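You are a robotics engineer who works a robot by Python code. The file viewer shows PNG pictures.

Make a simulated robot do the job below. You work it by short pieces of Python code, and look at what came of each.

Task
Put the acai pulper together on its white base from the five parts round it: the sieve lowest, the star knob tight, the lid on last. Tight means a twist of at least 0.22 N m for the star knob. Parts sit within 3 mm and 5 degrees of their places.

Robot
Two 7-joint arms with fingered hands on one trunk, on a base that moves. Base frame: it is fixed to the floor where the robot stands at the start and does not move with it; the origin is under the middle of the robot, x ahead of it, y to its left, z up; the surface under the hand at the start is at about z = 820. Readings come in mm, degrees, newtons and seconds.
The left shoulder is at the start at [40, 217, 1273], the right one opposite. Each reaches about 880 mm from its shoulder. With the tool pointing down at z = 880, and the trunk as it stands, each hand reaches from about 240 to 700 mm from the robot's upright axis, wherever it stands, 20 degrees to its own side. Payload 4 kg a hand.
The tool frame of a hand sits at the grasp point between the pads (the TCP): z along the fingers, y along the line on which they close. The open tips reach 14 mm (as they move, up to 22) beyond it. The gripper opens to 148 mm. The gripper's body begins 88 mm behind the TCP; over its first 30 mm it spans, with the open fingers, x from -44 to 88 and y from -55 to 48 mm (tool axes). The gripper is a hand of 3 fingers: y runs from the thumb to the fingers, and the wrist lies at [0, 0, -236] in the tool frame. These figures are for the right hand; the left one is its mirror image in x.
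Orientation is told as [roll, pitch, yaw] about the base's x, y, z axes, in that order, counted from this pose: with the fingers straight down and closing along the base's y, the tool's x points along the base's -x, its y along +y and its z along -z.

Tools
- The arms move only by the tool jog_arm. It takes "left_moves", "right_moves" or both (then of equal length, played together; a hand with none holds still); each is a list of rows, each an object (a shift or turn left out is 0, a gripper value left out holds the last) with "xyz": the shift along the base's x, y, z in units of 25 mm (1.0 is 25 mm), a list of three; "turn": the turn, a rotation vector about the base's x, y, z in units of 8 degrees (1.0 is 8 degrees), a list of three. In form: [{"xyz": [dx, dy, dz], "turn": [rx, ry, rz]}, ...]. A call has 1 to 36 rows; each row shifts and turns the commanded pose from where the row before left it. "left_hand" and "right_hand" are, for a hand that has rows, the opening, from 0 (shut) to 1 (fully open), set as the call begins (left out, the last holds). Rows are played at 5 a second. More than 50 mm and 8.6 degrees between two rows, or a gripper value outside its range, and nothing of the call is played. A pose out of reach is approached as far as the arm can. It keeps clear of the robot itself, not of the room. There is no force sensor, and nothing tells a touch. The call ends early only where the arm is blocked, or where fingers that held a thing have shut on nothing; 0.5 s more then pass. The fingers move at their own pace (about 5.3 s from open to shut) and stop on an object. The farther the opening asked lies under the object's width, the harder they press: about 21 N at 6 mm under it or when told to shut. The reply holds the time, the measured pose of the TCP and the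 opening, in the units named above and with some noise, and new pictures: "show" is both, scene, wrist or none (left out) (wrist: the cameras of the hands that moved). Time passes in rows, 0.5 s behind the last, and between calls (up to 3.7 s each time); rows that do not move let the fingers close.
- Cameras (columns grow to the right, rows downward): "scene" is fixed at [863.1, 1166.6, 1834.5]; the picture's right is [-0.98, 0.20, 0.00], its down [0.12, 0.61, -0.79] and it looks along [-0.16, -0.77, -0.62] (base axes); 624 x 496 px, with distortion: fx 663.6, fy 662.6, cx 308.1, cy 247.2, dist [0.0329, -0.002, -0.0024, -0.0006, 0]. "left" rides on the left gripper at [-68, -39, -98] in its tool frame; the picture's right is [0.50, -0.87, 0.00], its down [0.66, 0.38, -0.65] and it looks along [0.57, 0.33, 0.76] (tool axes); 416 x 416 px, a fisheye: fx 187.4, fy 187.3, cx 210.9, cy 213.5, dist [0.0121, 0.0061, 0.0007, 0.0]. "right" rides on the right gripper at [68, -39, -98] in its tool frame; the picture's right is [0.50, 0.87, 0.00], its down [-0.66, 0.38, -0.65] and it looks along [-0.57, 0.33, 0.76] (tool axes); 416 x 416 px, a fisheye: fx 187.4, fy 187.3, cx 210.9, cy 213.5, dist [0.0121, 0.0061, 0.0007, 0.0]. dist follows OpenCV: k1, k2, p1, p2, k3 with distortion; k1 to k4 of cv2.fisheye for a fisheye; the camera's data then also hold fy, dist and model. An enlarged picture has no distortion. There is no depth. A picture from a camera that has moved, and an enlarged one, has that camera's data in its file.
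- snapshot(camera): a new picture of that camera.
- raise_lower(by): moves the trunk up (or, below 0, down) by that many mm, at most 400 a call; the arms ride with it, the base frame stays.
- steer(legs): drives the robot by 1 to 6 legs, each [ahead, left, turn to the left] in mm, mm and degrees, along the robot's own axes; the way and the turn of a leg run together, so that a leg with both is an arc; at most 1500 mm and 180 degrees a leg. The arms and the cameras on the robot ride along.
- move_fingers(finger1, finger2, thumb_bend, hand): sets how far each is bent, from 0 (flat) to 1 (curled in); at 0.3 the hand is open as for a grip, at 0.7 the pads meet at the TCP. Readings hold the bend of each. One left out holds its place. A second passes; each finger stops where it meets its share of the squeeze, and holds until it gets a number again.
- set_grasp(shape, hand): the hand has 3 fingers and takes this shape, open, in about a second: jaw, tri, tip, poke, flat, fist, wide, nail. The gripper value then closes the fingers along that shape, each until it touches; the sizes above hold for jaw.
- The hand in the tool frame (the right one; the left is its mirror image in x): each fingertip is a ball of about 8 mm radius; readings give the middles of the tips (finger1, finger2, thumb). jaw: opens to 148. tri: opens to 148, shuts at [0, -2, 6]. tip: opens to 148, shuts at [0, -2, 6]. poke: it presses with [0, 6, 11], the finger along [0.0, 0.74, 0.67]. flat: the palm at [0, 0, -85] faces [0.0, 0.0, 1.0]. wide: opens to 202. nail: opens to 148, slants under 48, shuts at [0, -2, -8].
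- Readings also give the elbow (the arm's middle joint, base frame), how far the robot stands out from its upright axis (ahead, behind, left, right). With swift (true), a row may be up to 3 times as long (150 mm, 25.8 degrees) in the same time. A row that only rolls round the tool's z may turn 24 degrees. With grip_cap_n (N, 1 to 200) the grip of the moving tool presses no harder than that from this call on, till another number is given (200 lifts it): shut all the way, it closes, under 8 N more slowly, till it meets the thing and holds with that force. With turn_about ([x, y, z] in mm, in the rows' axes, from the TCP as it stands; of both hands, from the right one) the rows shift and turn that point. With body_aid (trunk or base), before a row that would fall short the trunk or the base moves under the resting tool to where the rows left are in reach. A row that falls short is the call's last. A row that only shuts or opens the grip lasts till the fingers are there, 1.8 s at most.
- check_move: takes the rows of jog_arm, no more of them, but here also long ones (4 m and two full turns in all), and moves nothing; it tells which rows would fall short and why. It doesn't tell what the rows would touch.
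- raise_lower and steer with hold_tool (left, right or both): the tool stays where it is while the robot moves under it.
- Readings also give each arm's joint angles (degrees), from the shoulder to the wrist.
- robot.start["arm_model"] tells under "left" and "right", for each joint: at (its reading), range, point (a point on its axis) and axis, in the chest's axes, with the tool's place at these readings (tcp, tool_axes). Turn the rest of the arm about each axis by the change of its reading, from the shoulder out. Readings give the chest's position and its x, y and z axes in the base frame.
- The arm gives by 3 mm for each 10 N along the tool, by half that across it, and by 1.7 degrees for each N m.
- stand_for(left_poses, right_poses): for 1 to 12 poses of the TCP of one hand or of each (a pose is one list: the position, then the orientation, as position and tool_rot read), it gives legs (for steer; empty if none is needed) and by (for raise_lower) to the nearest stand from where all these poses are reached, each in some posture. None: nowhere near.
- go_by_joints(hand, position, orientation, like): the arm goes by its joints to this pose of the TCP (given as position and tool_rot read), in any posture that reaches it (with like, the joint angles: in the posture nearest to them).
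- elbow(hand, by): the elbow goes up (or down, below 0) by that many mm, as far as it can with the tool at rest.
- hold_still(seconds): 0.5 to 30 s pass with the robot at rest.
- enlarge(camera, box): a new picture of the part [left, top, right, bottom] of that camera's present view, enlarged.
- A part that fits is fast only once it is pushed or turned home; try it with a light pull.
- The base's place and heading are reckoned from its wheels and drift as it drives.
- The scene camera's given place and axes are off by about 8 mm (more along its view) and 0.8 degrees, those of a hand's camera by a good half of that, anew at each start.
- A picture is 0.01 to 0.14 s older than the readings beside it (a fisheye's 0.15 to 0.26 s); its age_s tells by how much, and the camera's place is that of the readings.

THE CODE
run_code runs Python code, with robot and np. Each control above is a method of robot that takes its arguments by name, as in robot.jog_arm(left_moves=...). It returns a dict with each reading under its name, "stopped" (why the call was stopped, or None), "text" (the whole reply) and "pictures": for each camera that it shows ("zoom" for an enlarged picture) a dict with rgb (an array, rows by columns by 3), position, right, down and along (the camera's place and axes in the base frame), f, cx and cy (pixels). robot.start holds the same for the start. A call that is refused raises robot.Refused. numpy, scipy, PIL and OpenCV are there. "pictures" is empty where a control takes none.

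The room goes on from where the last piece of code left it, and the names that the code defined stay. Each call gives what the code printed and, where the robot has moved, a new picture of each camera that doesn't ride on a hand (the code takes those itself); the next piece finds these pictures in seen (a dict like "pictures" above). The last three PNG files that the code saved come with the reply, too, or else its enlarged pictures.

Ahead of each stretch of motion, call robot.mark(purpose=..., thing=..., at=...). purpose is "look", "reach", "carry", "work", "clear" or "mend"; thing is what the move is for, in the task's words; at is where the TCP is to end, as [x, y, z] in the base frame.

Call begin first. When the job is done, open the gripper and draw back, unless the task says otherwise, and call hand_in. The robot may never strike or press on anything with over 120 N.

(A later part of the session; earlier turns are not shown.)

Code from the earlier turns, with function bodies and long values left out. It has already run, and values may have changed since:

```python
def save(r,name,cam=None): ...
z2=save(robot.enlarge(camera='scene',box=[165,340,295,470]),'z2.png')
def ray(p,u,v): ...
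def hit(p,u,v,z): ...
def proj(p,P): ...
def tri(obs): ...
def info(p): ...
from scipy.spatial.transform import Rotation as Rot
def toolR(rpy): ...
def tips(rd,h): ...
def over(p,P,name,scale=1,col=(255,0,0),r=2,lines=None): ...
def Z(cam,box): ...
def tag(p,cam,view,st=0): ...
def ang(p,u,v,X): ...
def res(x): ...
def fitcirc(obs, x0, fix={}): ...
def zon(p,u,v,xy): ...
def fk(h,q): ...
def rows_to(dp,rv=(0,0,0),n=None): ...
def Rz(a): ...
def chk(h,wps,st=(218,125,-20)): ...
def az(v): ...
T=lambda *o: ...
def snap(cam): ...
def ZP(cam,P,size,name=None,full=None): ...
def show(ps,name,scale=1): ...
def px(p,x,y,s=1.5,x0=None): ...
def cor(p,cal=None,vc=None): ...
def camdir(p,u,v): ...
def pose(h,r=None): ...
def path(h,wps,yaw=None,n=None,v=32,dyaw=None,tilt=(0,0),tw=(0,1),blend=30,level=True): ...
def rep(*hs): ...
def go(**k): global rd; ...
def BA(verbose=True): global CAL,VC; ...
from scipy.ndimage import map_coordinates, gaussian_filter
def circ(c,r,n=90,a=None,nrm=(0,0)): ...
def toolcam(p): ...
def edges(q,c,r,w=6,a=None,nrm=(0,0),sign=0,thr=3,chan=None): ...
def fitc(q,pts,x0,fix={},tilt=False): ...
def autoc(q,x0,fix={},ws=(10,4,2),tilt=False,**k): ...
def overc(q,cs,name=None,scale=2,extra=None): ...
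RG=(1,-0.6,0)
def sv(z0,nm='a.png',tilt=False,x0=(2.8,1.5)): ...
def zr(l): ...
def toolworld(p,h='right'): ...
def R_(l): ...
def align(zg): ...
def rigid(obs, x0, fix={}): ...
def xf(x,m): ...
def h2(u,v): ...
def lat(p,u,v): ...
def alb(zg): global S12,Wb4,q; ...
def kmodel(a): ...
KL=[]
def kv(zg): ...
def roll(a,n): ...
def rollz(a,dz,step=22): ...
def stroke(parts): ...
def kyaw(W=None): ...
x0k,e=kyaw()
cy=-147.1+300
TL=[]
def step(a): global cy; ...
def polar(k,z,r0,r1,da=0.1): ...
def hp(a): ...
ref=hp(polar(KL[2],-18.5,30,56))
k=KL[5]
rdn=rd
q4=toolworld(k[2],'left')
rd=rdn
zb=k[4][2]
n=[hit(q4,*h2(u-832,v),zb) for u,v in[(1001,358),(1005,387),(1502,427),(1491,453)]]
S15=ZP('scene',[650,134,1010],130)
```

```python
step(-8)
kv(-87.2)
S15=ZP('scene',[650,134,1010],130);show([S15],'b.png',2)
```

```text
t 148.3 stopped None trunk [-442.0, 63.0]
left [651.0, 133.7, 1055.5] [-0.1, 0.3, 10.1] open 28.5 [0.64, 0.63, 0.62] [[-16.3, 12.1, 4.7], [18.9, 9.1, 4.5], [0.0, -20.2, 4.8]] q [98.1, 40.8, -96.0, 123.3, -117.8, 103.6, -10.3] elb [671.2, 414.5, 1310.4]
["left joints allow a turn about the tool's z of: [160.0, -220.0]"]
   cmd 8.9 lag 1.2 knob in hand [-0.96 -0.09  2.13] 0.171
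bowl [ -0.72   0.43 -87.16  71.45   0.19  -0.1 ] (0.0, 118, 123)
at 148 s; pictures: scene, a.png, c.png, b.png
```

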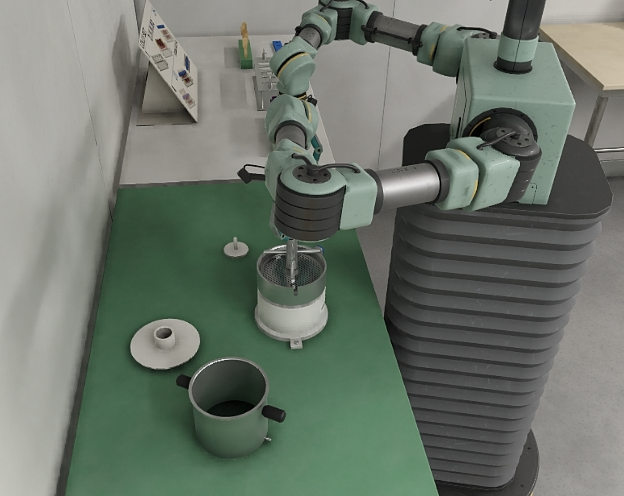

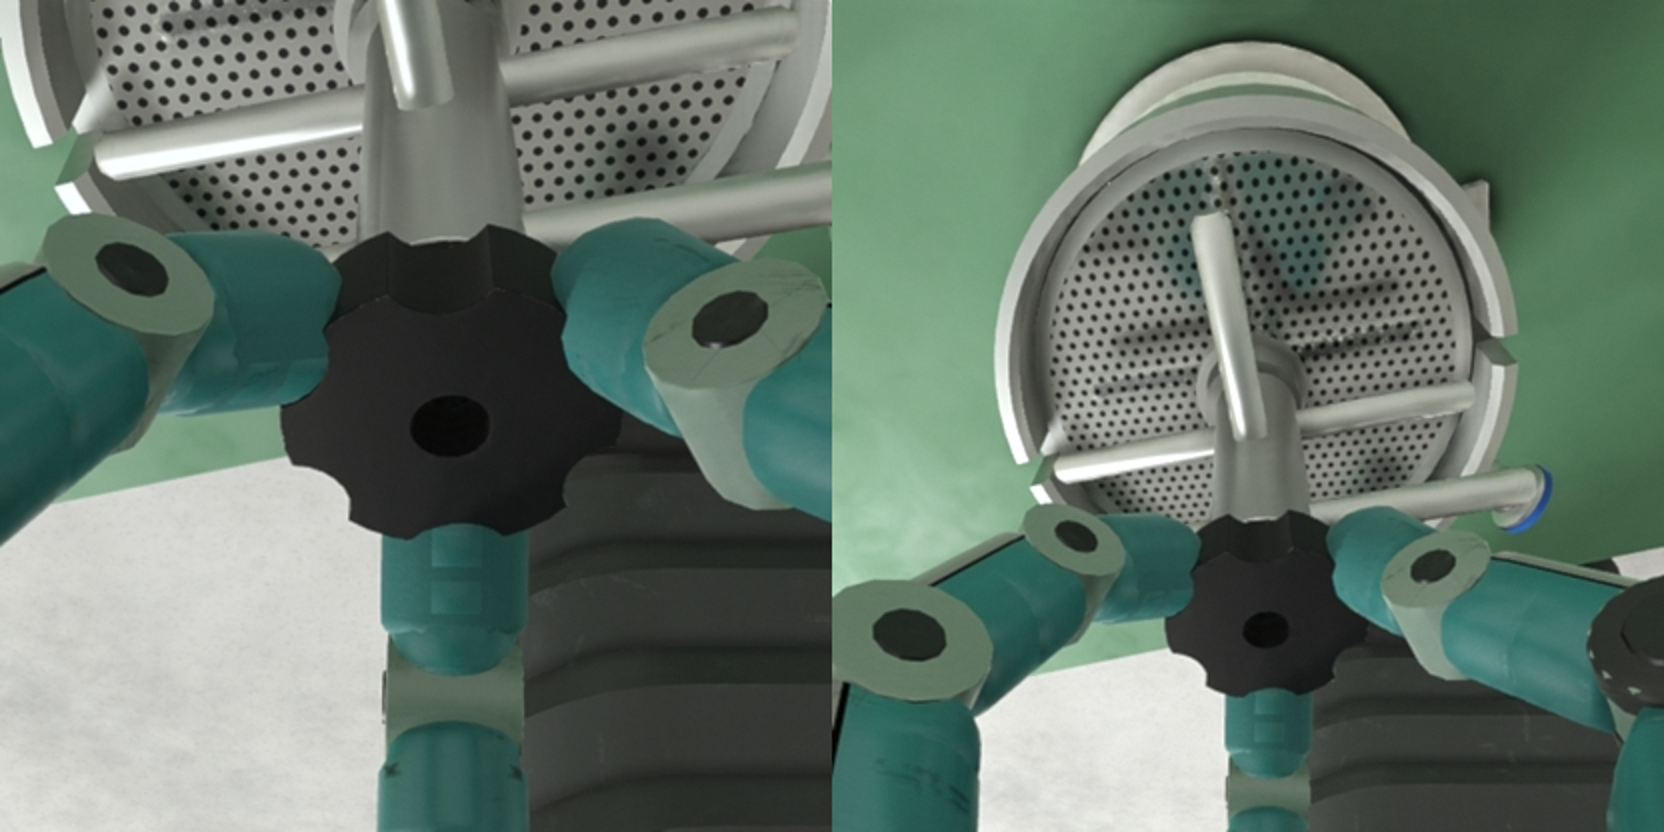

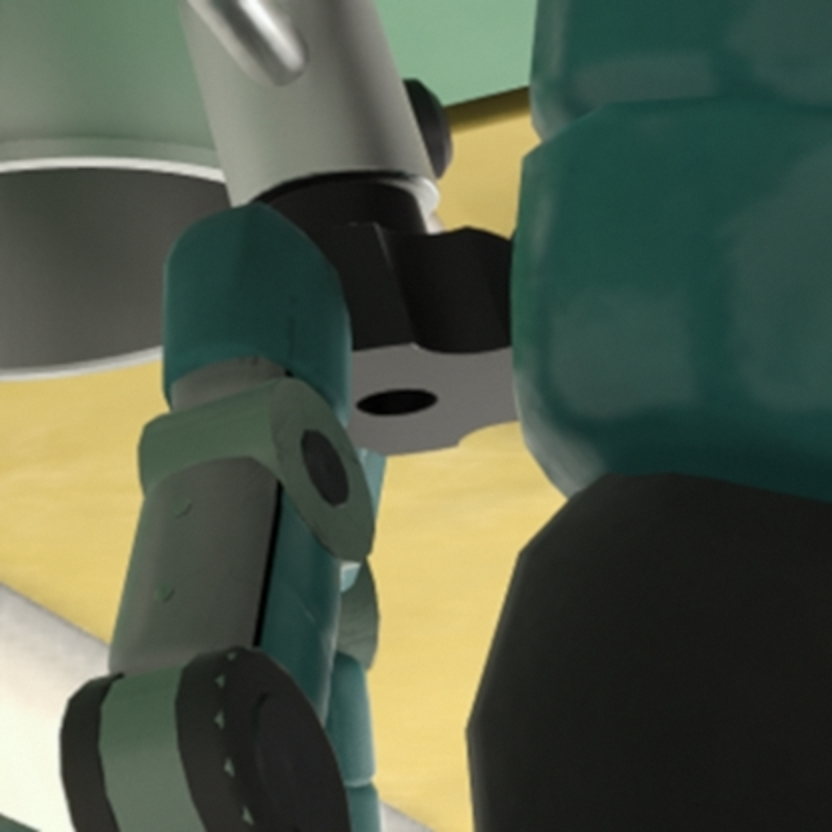

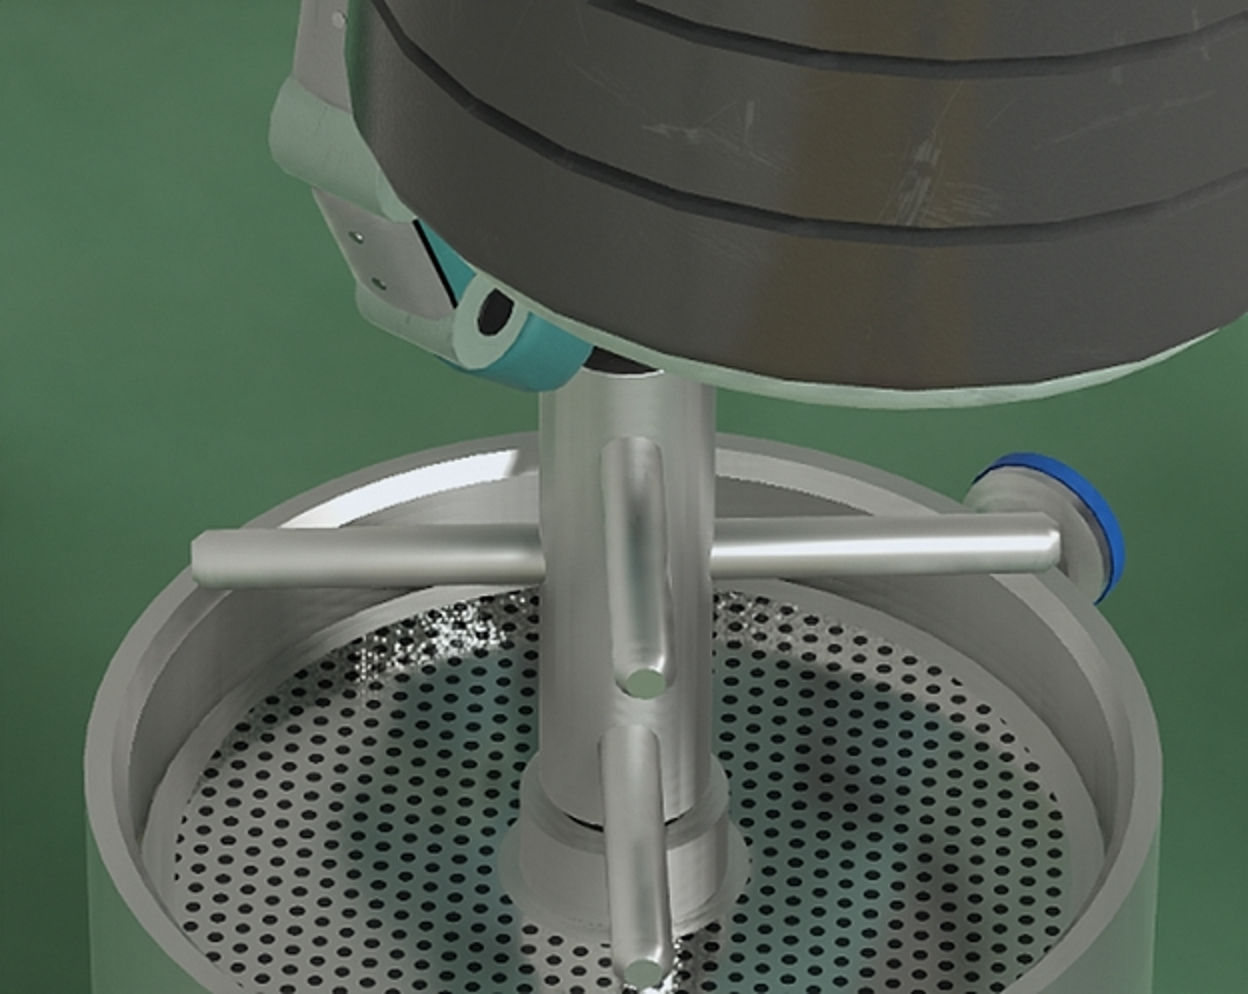

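```python
robot.mark(purpose='clear',thing='star knob',at=[650,134,1100])
go(left_moves=[{}],left_hand=0.34)
p=pose('left')[0]
lm=path('left',[[p[0],p[1],1125],[811,403,1040],[811,403,965]],yaw=24,n=20,blend=45,tw=(0.15,0.9))+[{},{}]
t=robot.check_move(left_moves=lm)['text'];print(t)
if 'short' not in t and rd['left_opening']>45:
    robot.mark(purpose='reach',thing='drum',at=[811,403,928])
    go(left_moves=lm,left_hand=1)
    Wd=tag(Z('left',[110,85,315,290]),'left','x',1);show([Wd],'a.png',2)
    S16=ZP('scene',[811,403,920],220);show([S16],'b.png',2)
    Rk=ZP('right',[650,134,1010],150);show([Rk],'c.png',2)
```

```text
t 149.6 stopped None trunk [-442.0, 63.0]
left [647.7, 133.6, 1056.7] [-0.1, 0.4, 8.9] open 52.0 [0.56, 0.57, 0.56] [[-28.4, 17.0, 5.6], [29.0, 16.1, 5.9], [0.0, -33.9, 6.2]] q [98.2, 40.7, -96.1, 123.2, -117.5, 103.5, -11.3] elb [671.2, 414.5, 1310.4]
["left joints allow a turn about the tool's z of: [160.0, -220.0]"]
every row is in reach
left fingertips at the last pose, as now bent (base frame): [[831.0, 430.0, 958.0], [779.0, 406.0, 958.0], [826.0, 372.0, 958.0]]
t 154.5 stopped None trunk [-442.0, 63.0]
left [811.2, 403.1, 963.4] [0.1, -0.2, 23.8] open 146.3 [0.3, 0.3, 0.31] [[-71.1, 41.3, 5.8], [70.7, 41.2, 6.5], [-0.5, -81.6, 6.9]] q [91.2, 68.5, -104.7, 91.4, -117.3, 90.9, -49.9] elb [589.2, 563.9, 1268.6]
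["left joints allow a turn about the tool's z of: [120.0, -230.0]"]
at 155 s; pictures: scene, a.png, b.png, c.png
```

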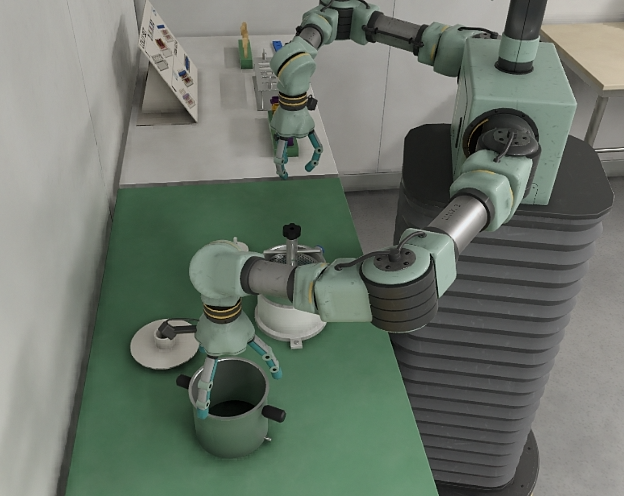

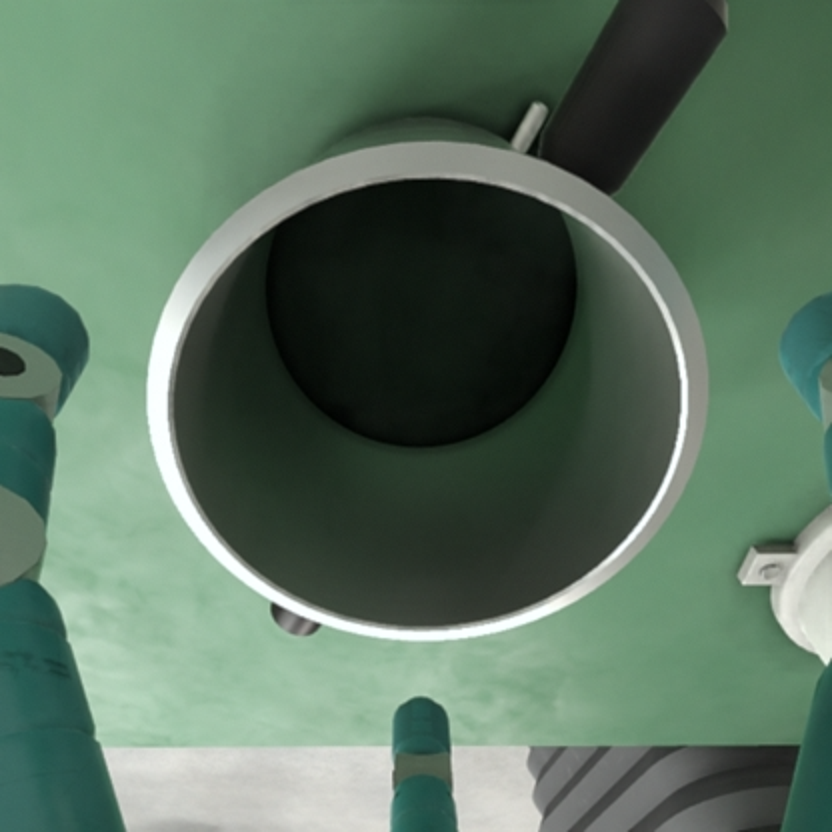

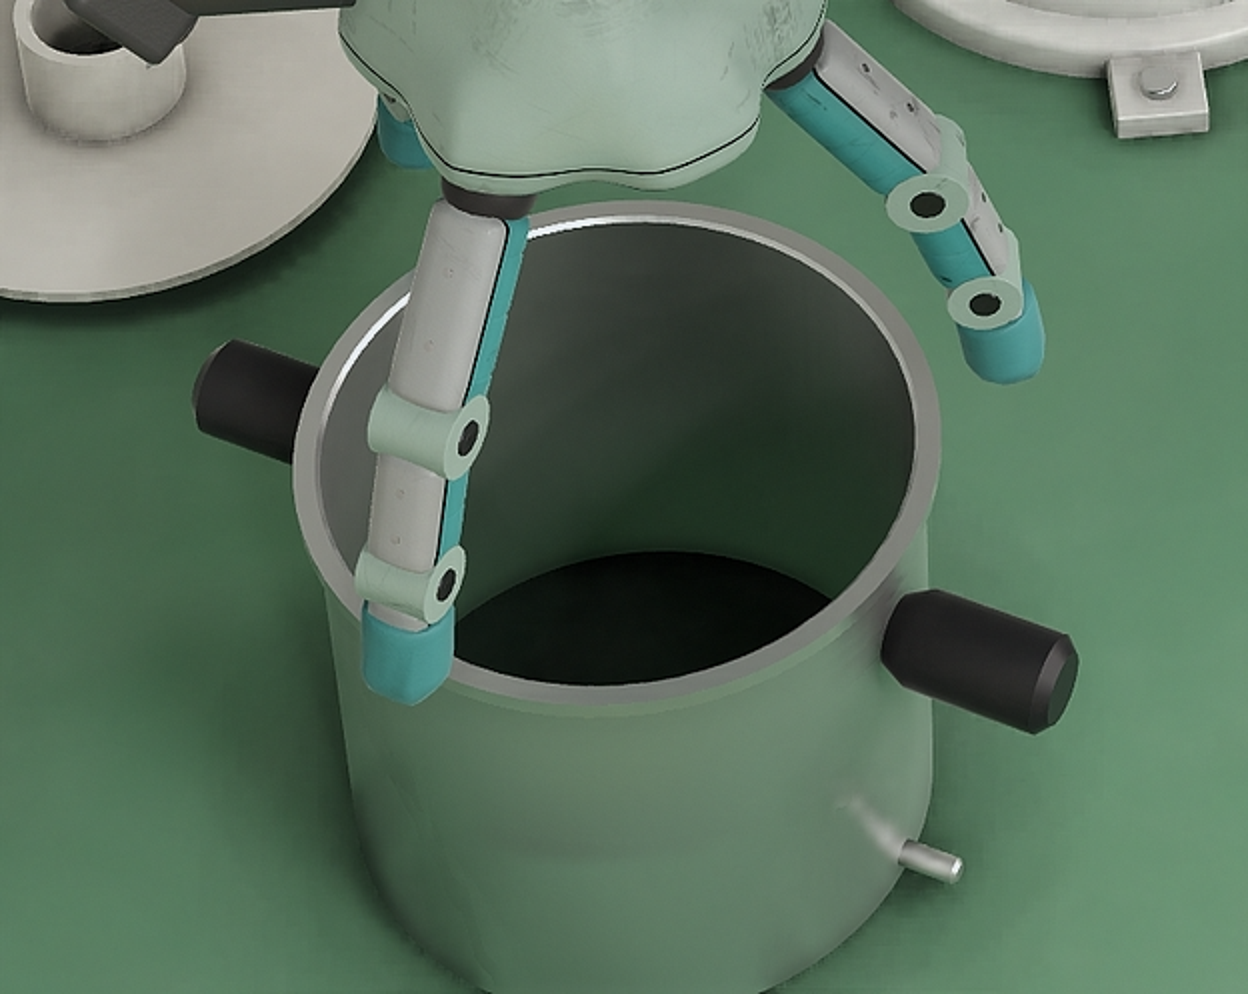

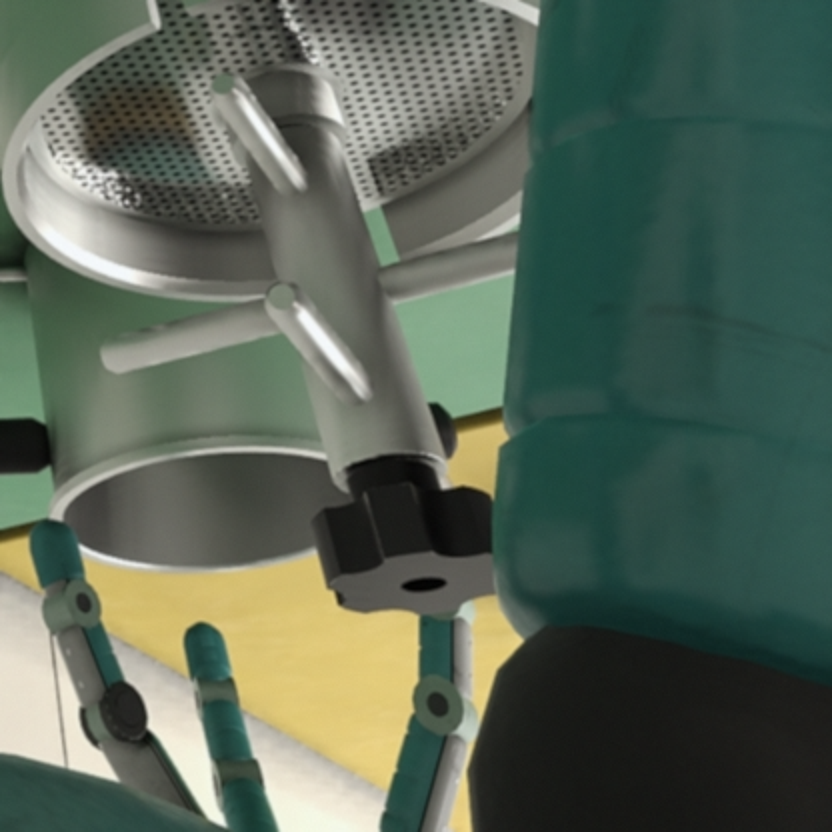

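```python
dsc,e=autoc(cor(z2),[811.3,404,939,68.8],{2:939},a=np.r_[170:305:2,335:350:2],ws=(8,3,2),chan=RG,sign=-1,thr=1.5);print(dsc,e);RD=dsc[3]
def dv(x0,nm='a.png',box=[105,80,320,295],ws=(12,4,2)):
    W=tag(Z('left',box),'left','x',1);q=cor(toolcam(W))
    x,e=autoc(q,[*x0,RD],{3:RD},a=np.r_[-45:105:2,135:285:2],ws=ws,chan=RG,sign=-1,thr=1.5,tilt=True);print('drum rim in tool',x,e)
    b0=Rot.from_rotvec(np.radians([x[4],x[5],0])).apply([0,0,-114.5])+x[:3]
    b,e=autoc(q,[*b0,63,x[4],x[5]],{2:b0[2]},a=np.r_[40:260:2],ws=(4,2),thr=0.7);print('drum bottom',b,e)
    overc(q,[x,b],nm);return x,b,W
xd,bd,Wd=dv([0,0,-27])
q=cor(toolcam(tag(Z('left',[110,85,315,290]),'left','x',1)));P=hit(q,*h2(540,103),xd[2]-105.5);print('pin',P,az(P-bd[:3]),np.linalg.norm((P-bd[:3])[:2]))
```

```text
[811.28 403.84 939.    68.56   0.     0.  ] (0.0, 76, 76)
drum rim in tool [ -0.11   4.52 -28.19  68.56  -0.45   2.88] (0.17, 90, 124)
drum bottom [  -0.08    1.05 -142.55   63.91   -0.45    2.88] (0.1, 96, 110)
pin [  40.39  -66.59 -133.69] -59.103671036790075 78.81568220635391
at 155 s; pictures: a.png
```

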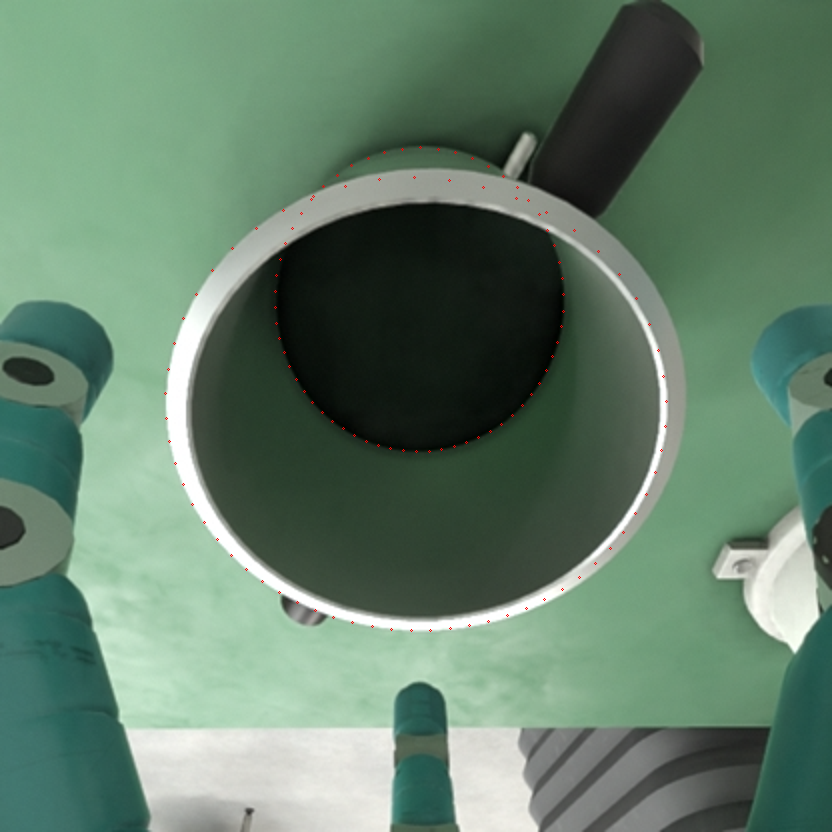

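```python
CH=(1.5,-3,1.5)
def dv(x0,nm='a.png',box=[105,80,320,295],ws=(12,4,2)):
    W=tag(Z('left',box),'left','x',1);q=cor(toolcam(W))
    x,e=autoc(q,[*x0,RD],{3:RD},a=np.r_[-45:105:2,135:285:2],ws=ws,chan=CH,sign=-1,thr=4,tilt=True);print('drum rim in tool',x,e)
    b0=Rot.from_rotvec(np.radians([x[4],x[5],0])).apply([0,0,-114.5])+x[:3]
    try: b,e=autoc(q,[*b0,63,x[4],x[5]],{2:b0[2]},a=np.r_[40:260:2],ws=(4,2),thr=0.7);print('drum bottom',b,e,'from tilt',b0)
    except Exception: b=np.r_[b0,63,x[4:]]
    overc(q,[x,b],nm);return x,b,W
xd,bd,Wd=dv([0,0,-26])
P=hit(q,*h2(540,103),xd[2]-105.5);print('pin',P,az(P-bd[:3]),np.linalg.norm((P-bd[:3])[:2]))
```

```text
drum rim in tool [  0.26   0.72 -24.29  68.56  -0.12   0.36] (0.01, 148, 148)
drum bottom [  -0.29    0.57 -138.79   62.93   -0.12    0.36] (0.0, 110, 110) from tilt [  -0.46    0.47 -138.79]
pin [  40.91  -66.07 -129.79] -58.26743418773263 78.34534725032506
at 155 s; pictures: a.png
```

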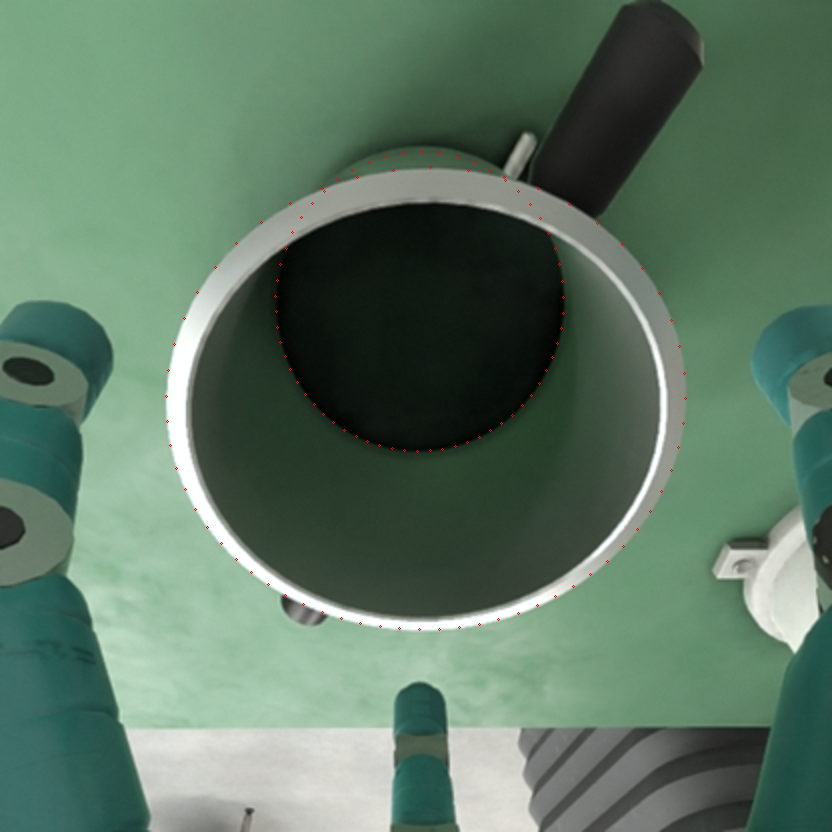

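```python
p=pose('left')[0]
go(left_moves=path('left',[p+[-0.1,0.6,-33]],n=5,level=False)+[{},{}])
x1,b1,W1=dv([0.1,0.1,8.7],nm=None,box=[80,80,345,345],ws=(6,3,2))
go(left_moves=[{}]*4,left_hand=0)
x2,b2,W2=dv(x1[:3],box=[80,80,345,345],ws=(6,3,2))
S17=ZP('scene',[811,403,935],170);show([S17],'b.png',2)
Rk=ZP('right',[850,380,940],170);show([Rk],'c.png',2)
```

```text
t 156.0 stopped None trunk [-442.0, 63.0]
left [811.6, 402.7, 932.2] [0.1, -0.2, 23.8] open 146.3 [0.3, 0.3, 0.31] [[-71.1, 41.3, 5.8], [70.7, 41.2, 6.5], [-0.5, -81.6, 6.9]] q [86.7, 67.6, -104.4, 90.1, -116.8, 86.0, -47.9] elb [588.9, 559.4, 1254.5]
["left joints allow a turn about the tool's z of: [120.0, -230.0]"]
drum rim in tool [ 1.06  0.8   6.37 68.56 -0.02  0.43] (0.01, 131, 145)
drum bottom [   0.59    0.63 -108.13   62.87   -0.02    0.43] (0.0, 109, 110) from tilt [   0.21    0.76 -108.13]
t 157.9 stopped None trunk [-442.0, 63.0]
left [811.3, 403.1, 931.8] [-0.2, -0.3, 23.9] open 132.0 [0.35, 0.35, 0.34] [[-63.1, 36.4, 6.7], [62.6, 35.4, 6.3], [0.4, -74.1, 6.8]] q [86.6, 67.8, -104.3, 90.2, -116.6, 85.7, -48.1] elb [589.0, 562.6, 1256.2]
["left joints allow a turn about the tool's z of: [120.0, -230.0]"]
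drum rim in tool [ 0.75  0.31  7.12 68.56  0.32  0.46] (0.01, 115, 130)
drum bottom [   0.52    0.71 -107.38   62.92    0.32    0.46] (0.0, 110, 110) from tilt [  -0.17    0.95 -107.38]
at 158 s; pictures: scene, a.png, b.png, c.png
```

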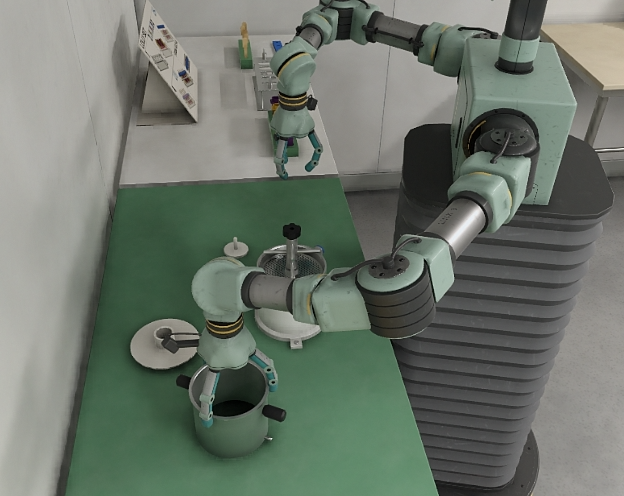

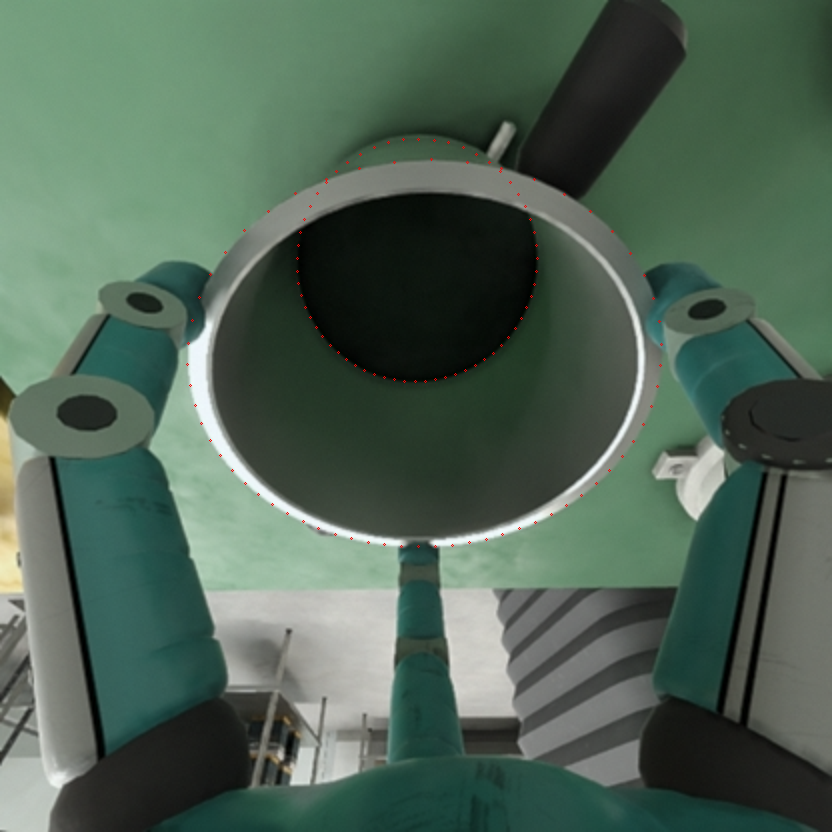

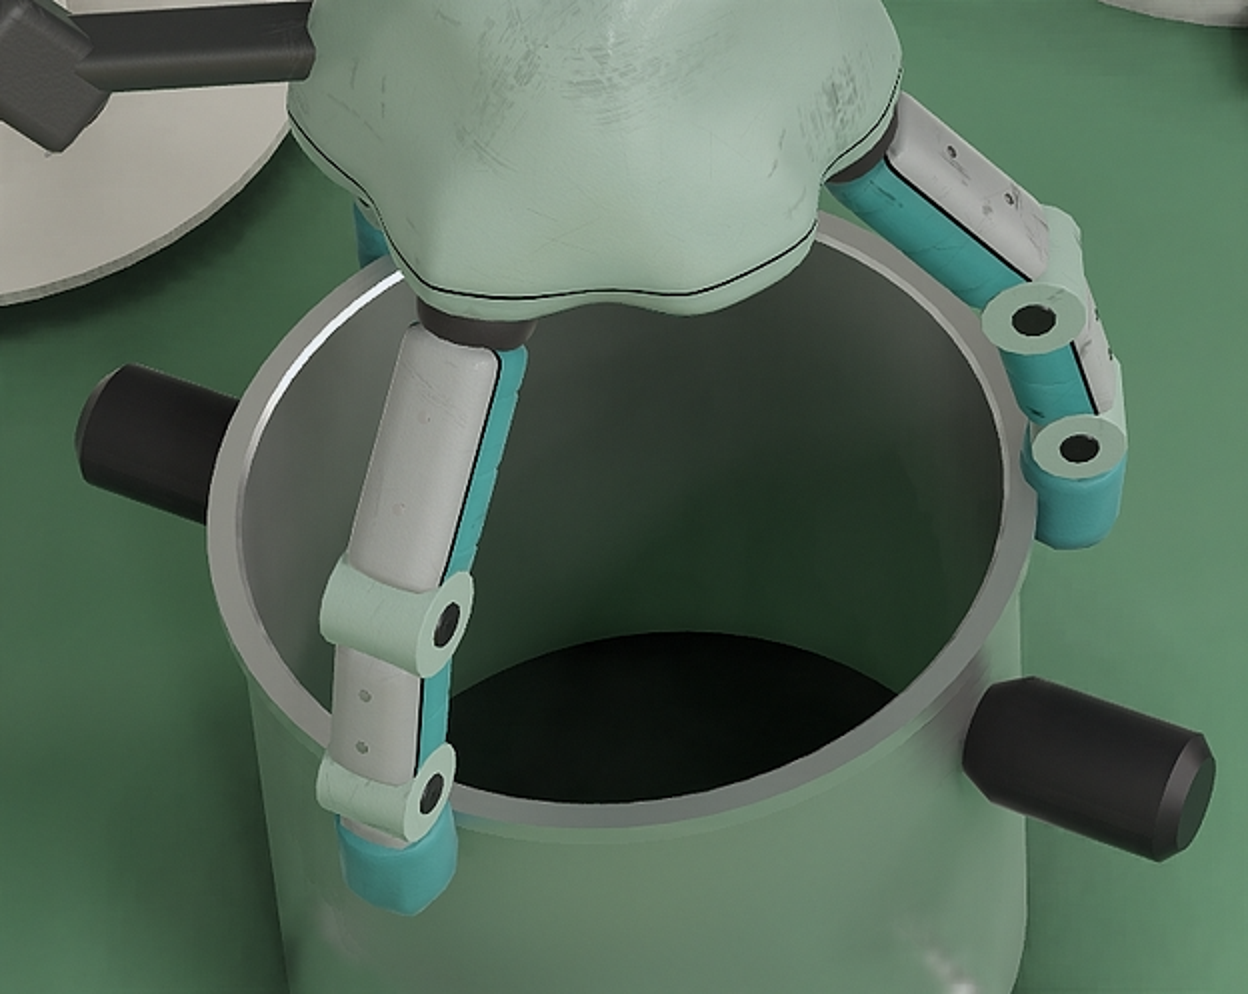

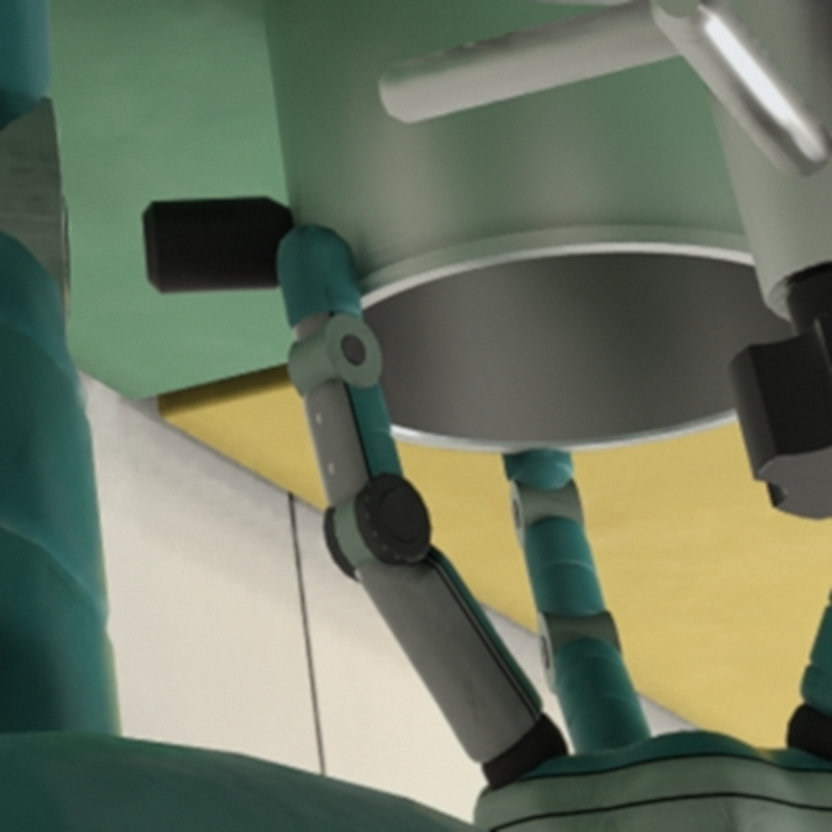

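```python
robot.mark(purpose='carry',thing='drum',at=[649,133.5,1180])
go(left_moves=zr([1.5,2.5,3,3,2,0,0]))
x3,b3,W3=dv(x2[:3],box=[80,80,345,345],ws=(8,3,2))
S18=ZP('scene',[811,403,900],220);show([S18],'b.png',2)
```

```text
t 159.9 stopped None trunk [-442.0, 63.0]
left [810.7, 404.8, 944.6] [0.1, -0.2, 23.8] open 131.9 [0.35, 0.35, 0.34] [[-63.2, 36.2, 7.5], [63.5, 35.2, 5.6], [0.4, -74.1, 6.8]] q [88.2, 68.2, -104.3, 91.0, -117.2, 87.9, -48.6] elb [586.1, 564.7, 1259.9]
["left joints allow a turn about the tool's z of: [120.0, -230.0]"]
drum rim in tool [ 0.66 -0.19  6.3  68.56  0.56  0.24] (0.01, 120, 133)
drum bottom [   0.39    1.12 -108.2    63.      0.56    0.24] (0.0, 104, 109) from tilt [   0.18    0.93 -108.2 ]
at 160 s; pictures: scene, a.png, b.png
```

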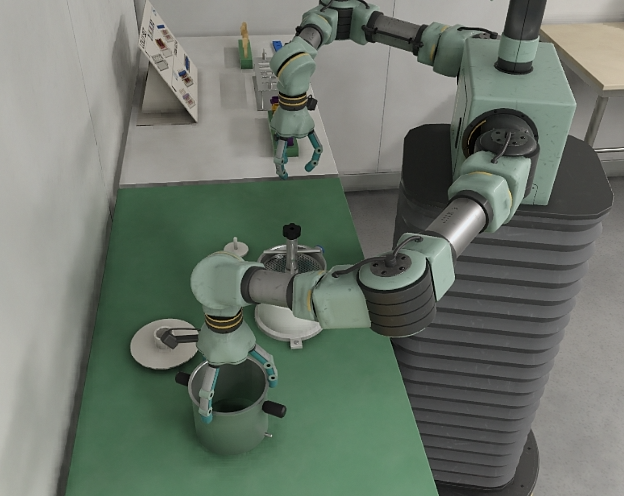

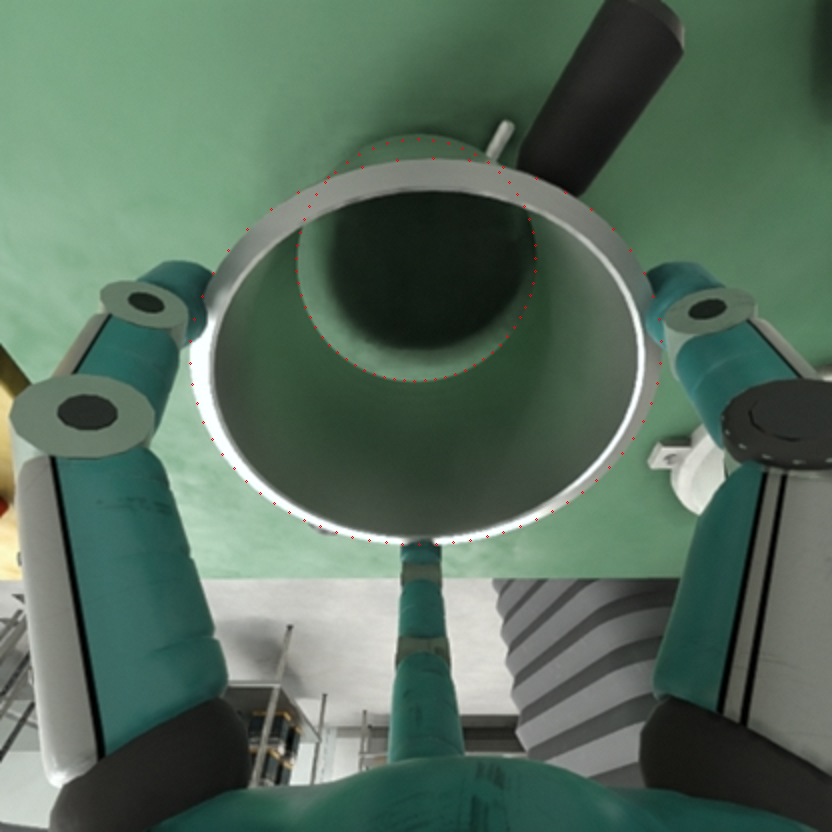

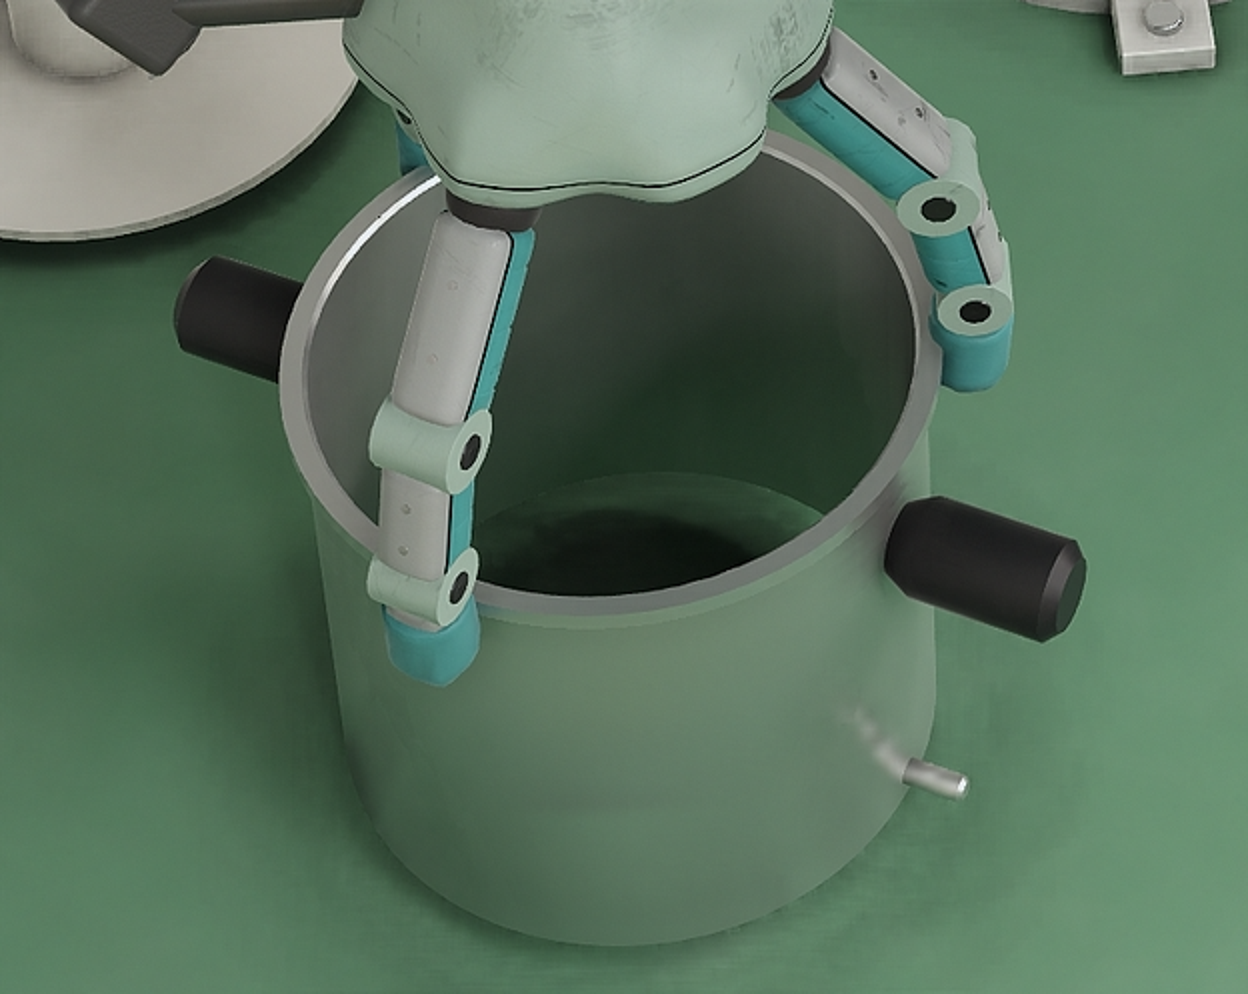

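```python
go(left_moves=zr([2,5,7,7,5,2,0]))
x4,b4,W4=dv(x3[:3],box=[80,80,345,345],ws=(6,3,2))
if abs(x4[2]-x3[2])<0.3 and not rd['stopped']:
    p=pose('left')[0]
    lm=path('left',[[790,370,1090],[715,245,1195],[649,133.5,1180]],yaw=-36.7,n=28,blend=70,tw=(0.05,0.9),tilt=(-0.6,-0.05))+[{},{},{}]
    t=robot.check_move(left_moves=lm)['text'];print(t)
    if 'short' not in t:
        go(left_moves=lm)
        x5,b5,W5=dv(x4[:3],box=[80,80,345,345],ws=(6,3,2))
        S19=ZP('scene',[650,134,1050],220);show([S19],'b.png',2)
        Wn=tag(Z('left',[150,80,280,210]),'left','x',1);Rk=ZP('right',[650,100,1020],170);show([Wn,Rk],'c.png',2)
```

```text
t 161.9 stopped None trunk [-442.0, 63.0]
left [811.1, 404.2, 971.0] [0.2, -0.2, 23.8] open 132.3 [0.35, 0.35, 0.34] [[-62.9, 35.2, 6.6], [64.4, 35.0, 5.5], [0.9, -75.1, 6.9]] q [92.8, 68.8, -105.3, 92.1, -117.3, 92.0, -50.1] elb [588.7, 568.0, 1272.0]
["left joints allow a turn about the tool's z of: [120.0, -230.0]"]
drum rim in tool [ 0.53 -0.78  6.38 68.56  0.61  0.11] (0.01, 110, 127)
drum bottom [   0.28    0.47 -108.11   62.98    0.61    0.11] (0.0, 109, 110) from tilt [   0.3     0.44 -108.11]
every row is in reach
left fingertips at the last pose, as now bent (base frame): [[721.0, 124.0, 1173.0], [619.0, 199.0, 1174.0], [605.0, 73.0, 1174.0]]
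t 168.8 stopped None trunk [-442.0, 63.0]
left [649.6, 132.5, 1181.2] [-0.8, 0.0, -36.3] open 132.3 [0.35, 0.36, 0.34] [[-64.3, 35.7, 6.7], [63.2, 33.4, 7.2], [-0.5, -75.4, 6.2]] q [114.3, 40.0, -92.9, 117.1, -104.4, 112.6, -65.7] elb [654.5, 415.1, 1393.9]
["left joints allow a turn about the tool's z of: [100.0, -260.0]"]
drum rim in tool [ 1.31 -1.59  7.58 68.56 -0.42  0.08] (0.01, 61, 70)
drum bottom [   1.5    -0.16 -106.91   62.58   -0.42    0.08] (0.01, 102, 110) from tilt [   1.15   -2.43 -106.91]
at 169 s; pictures: scene, a.png, b.png, c.png
```

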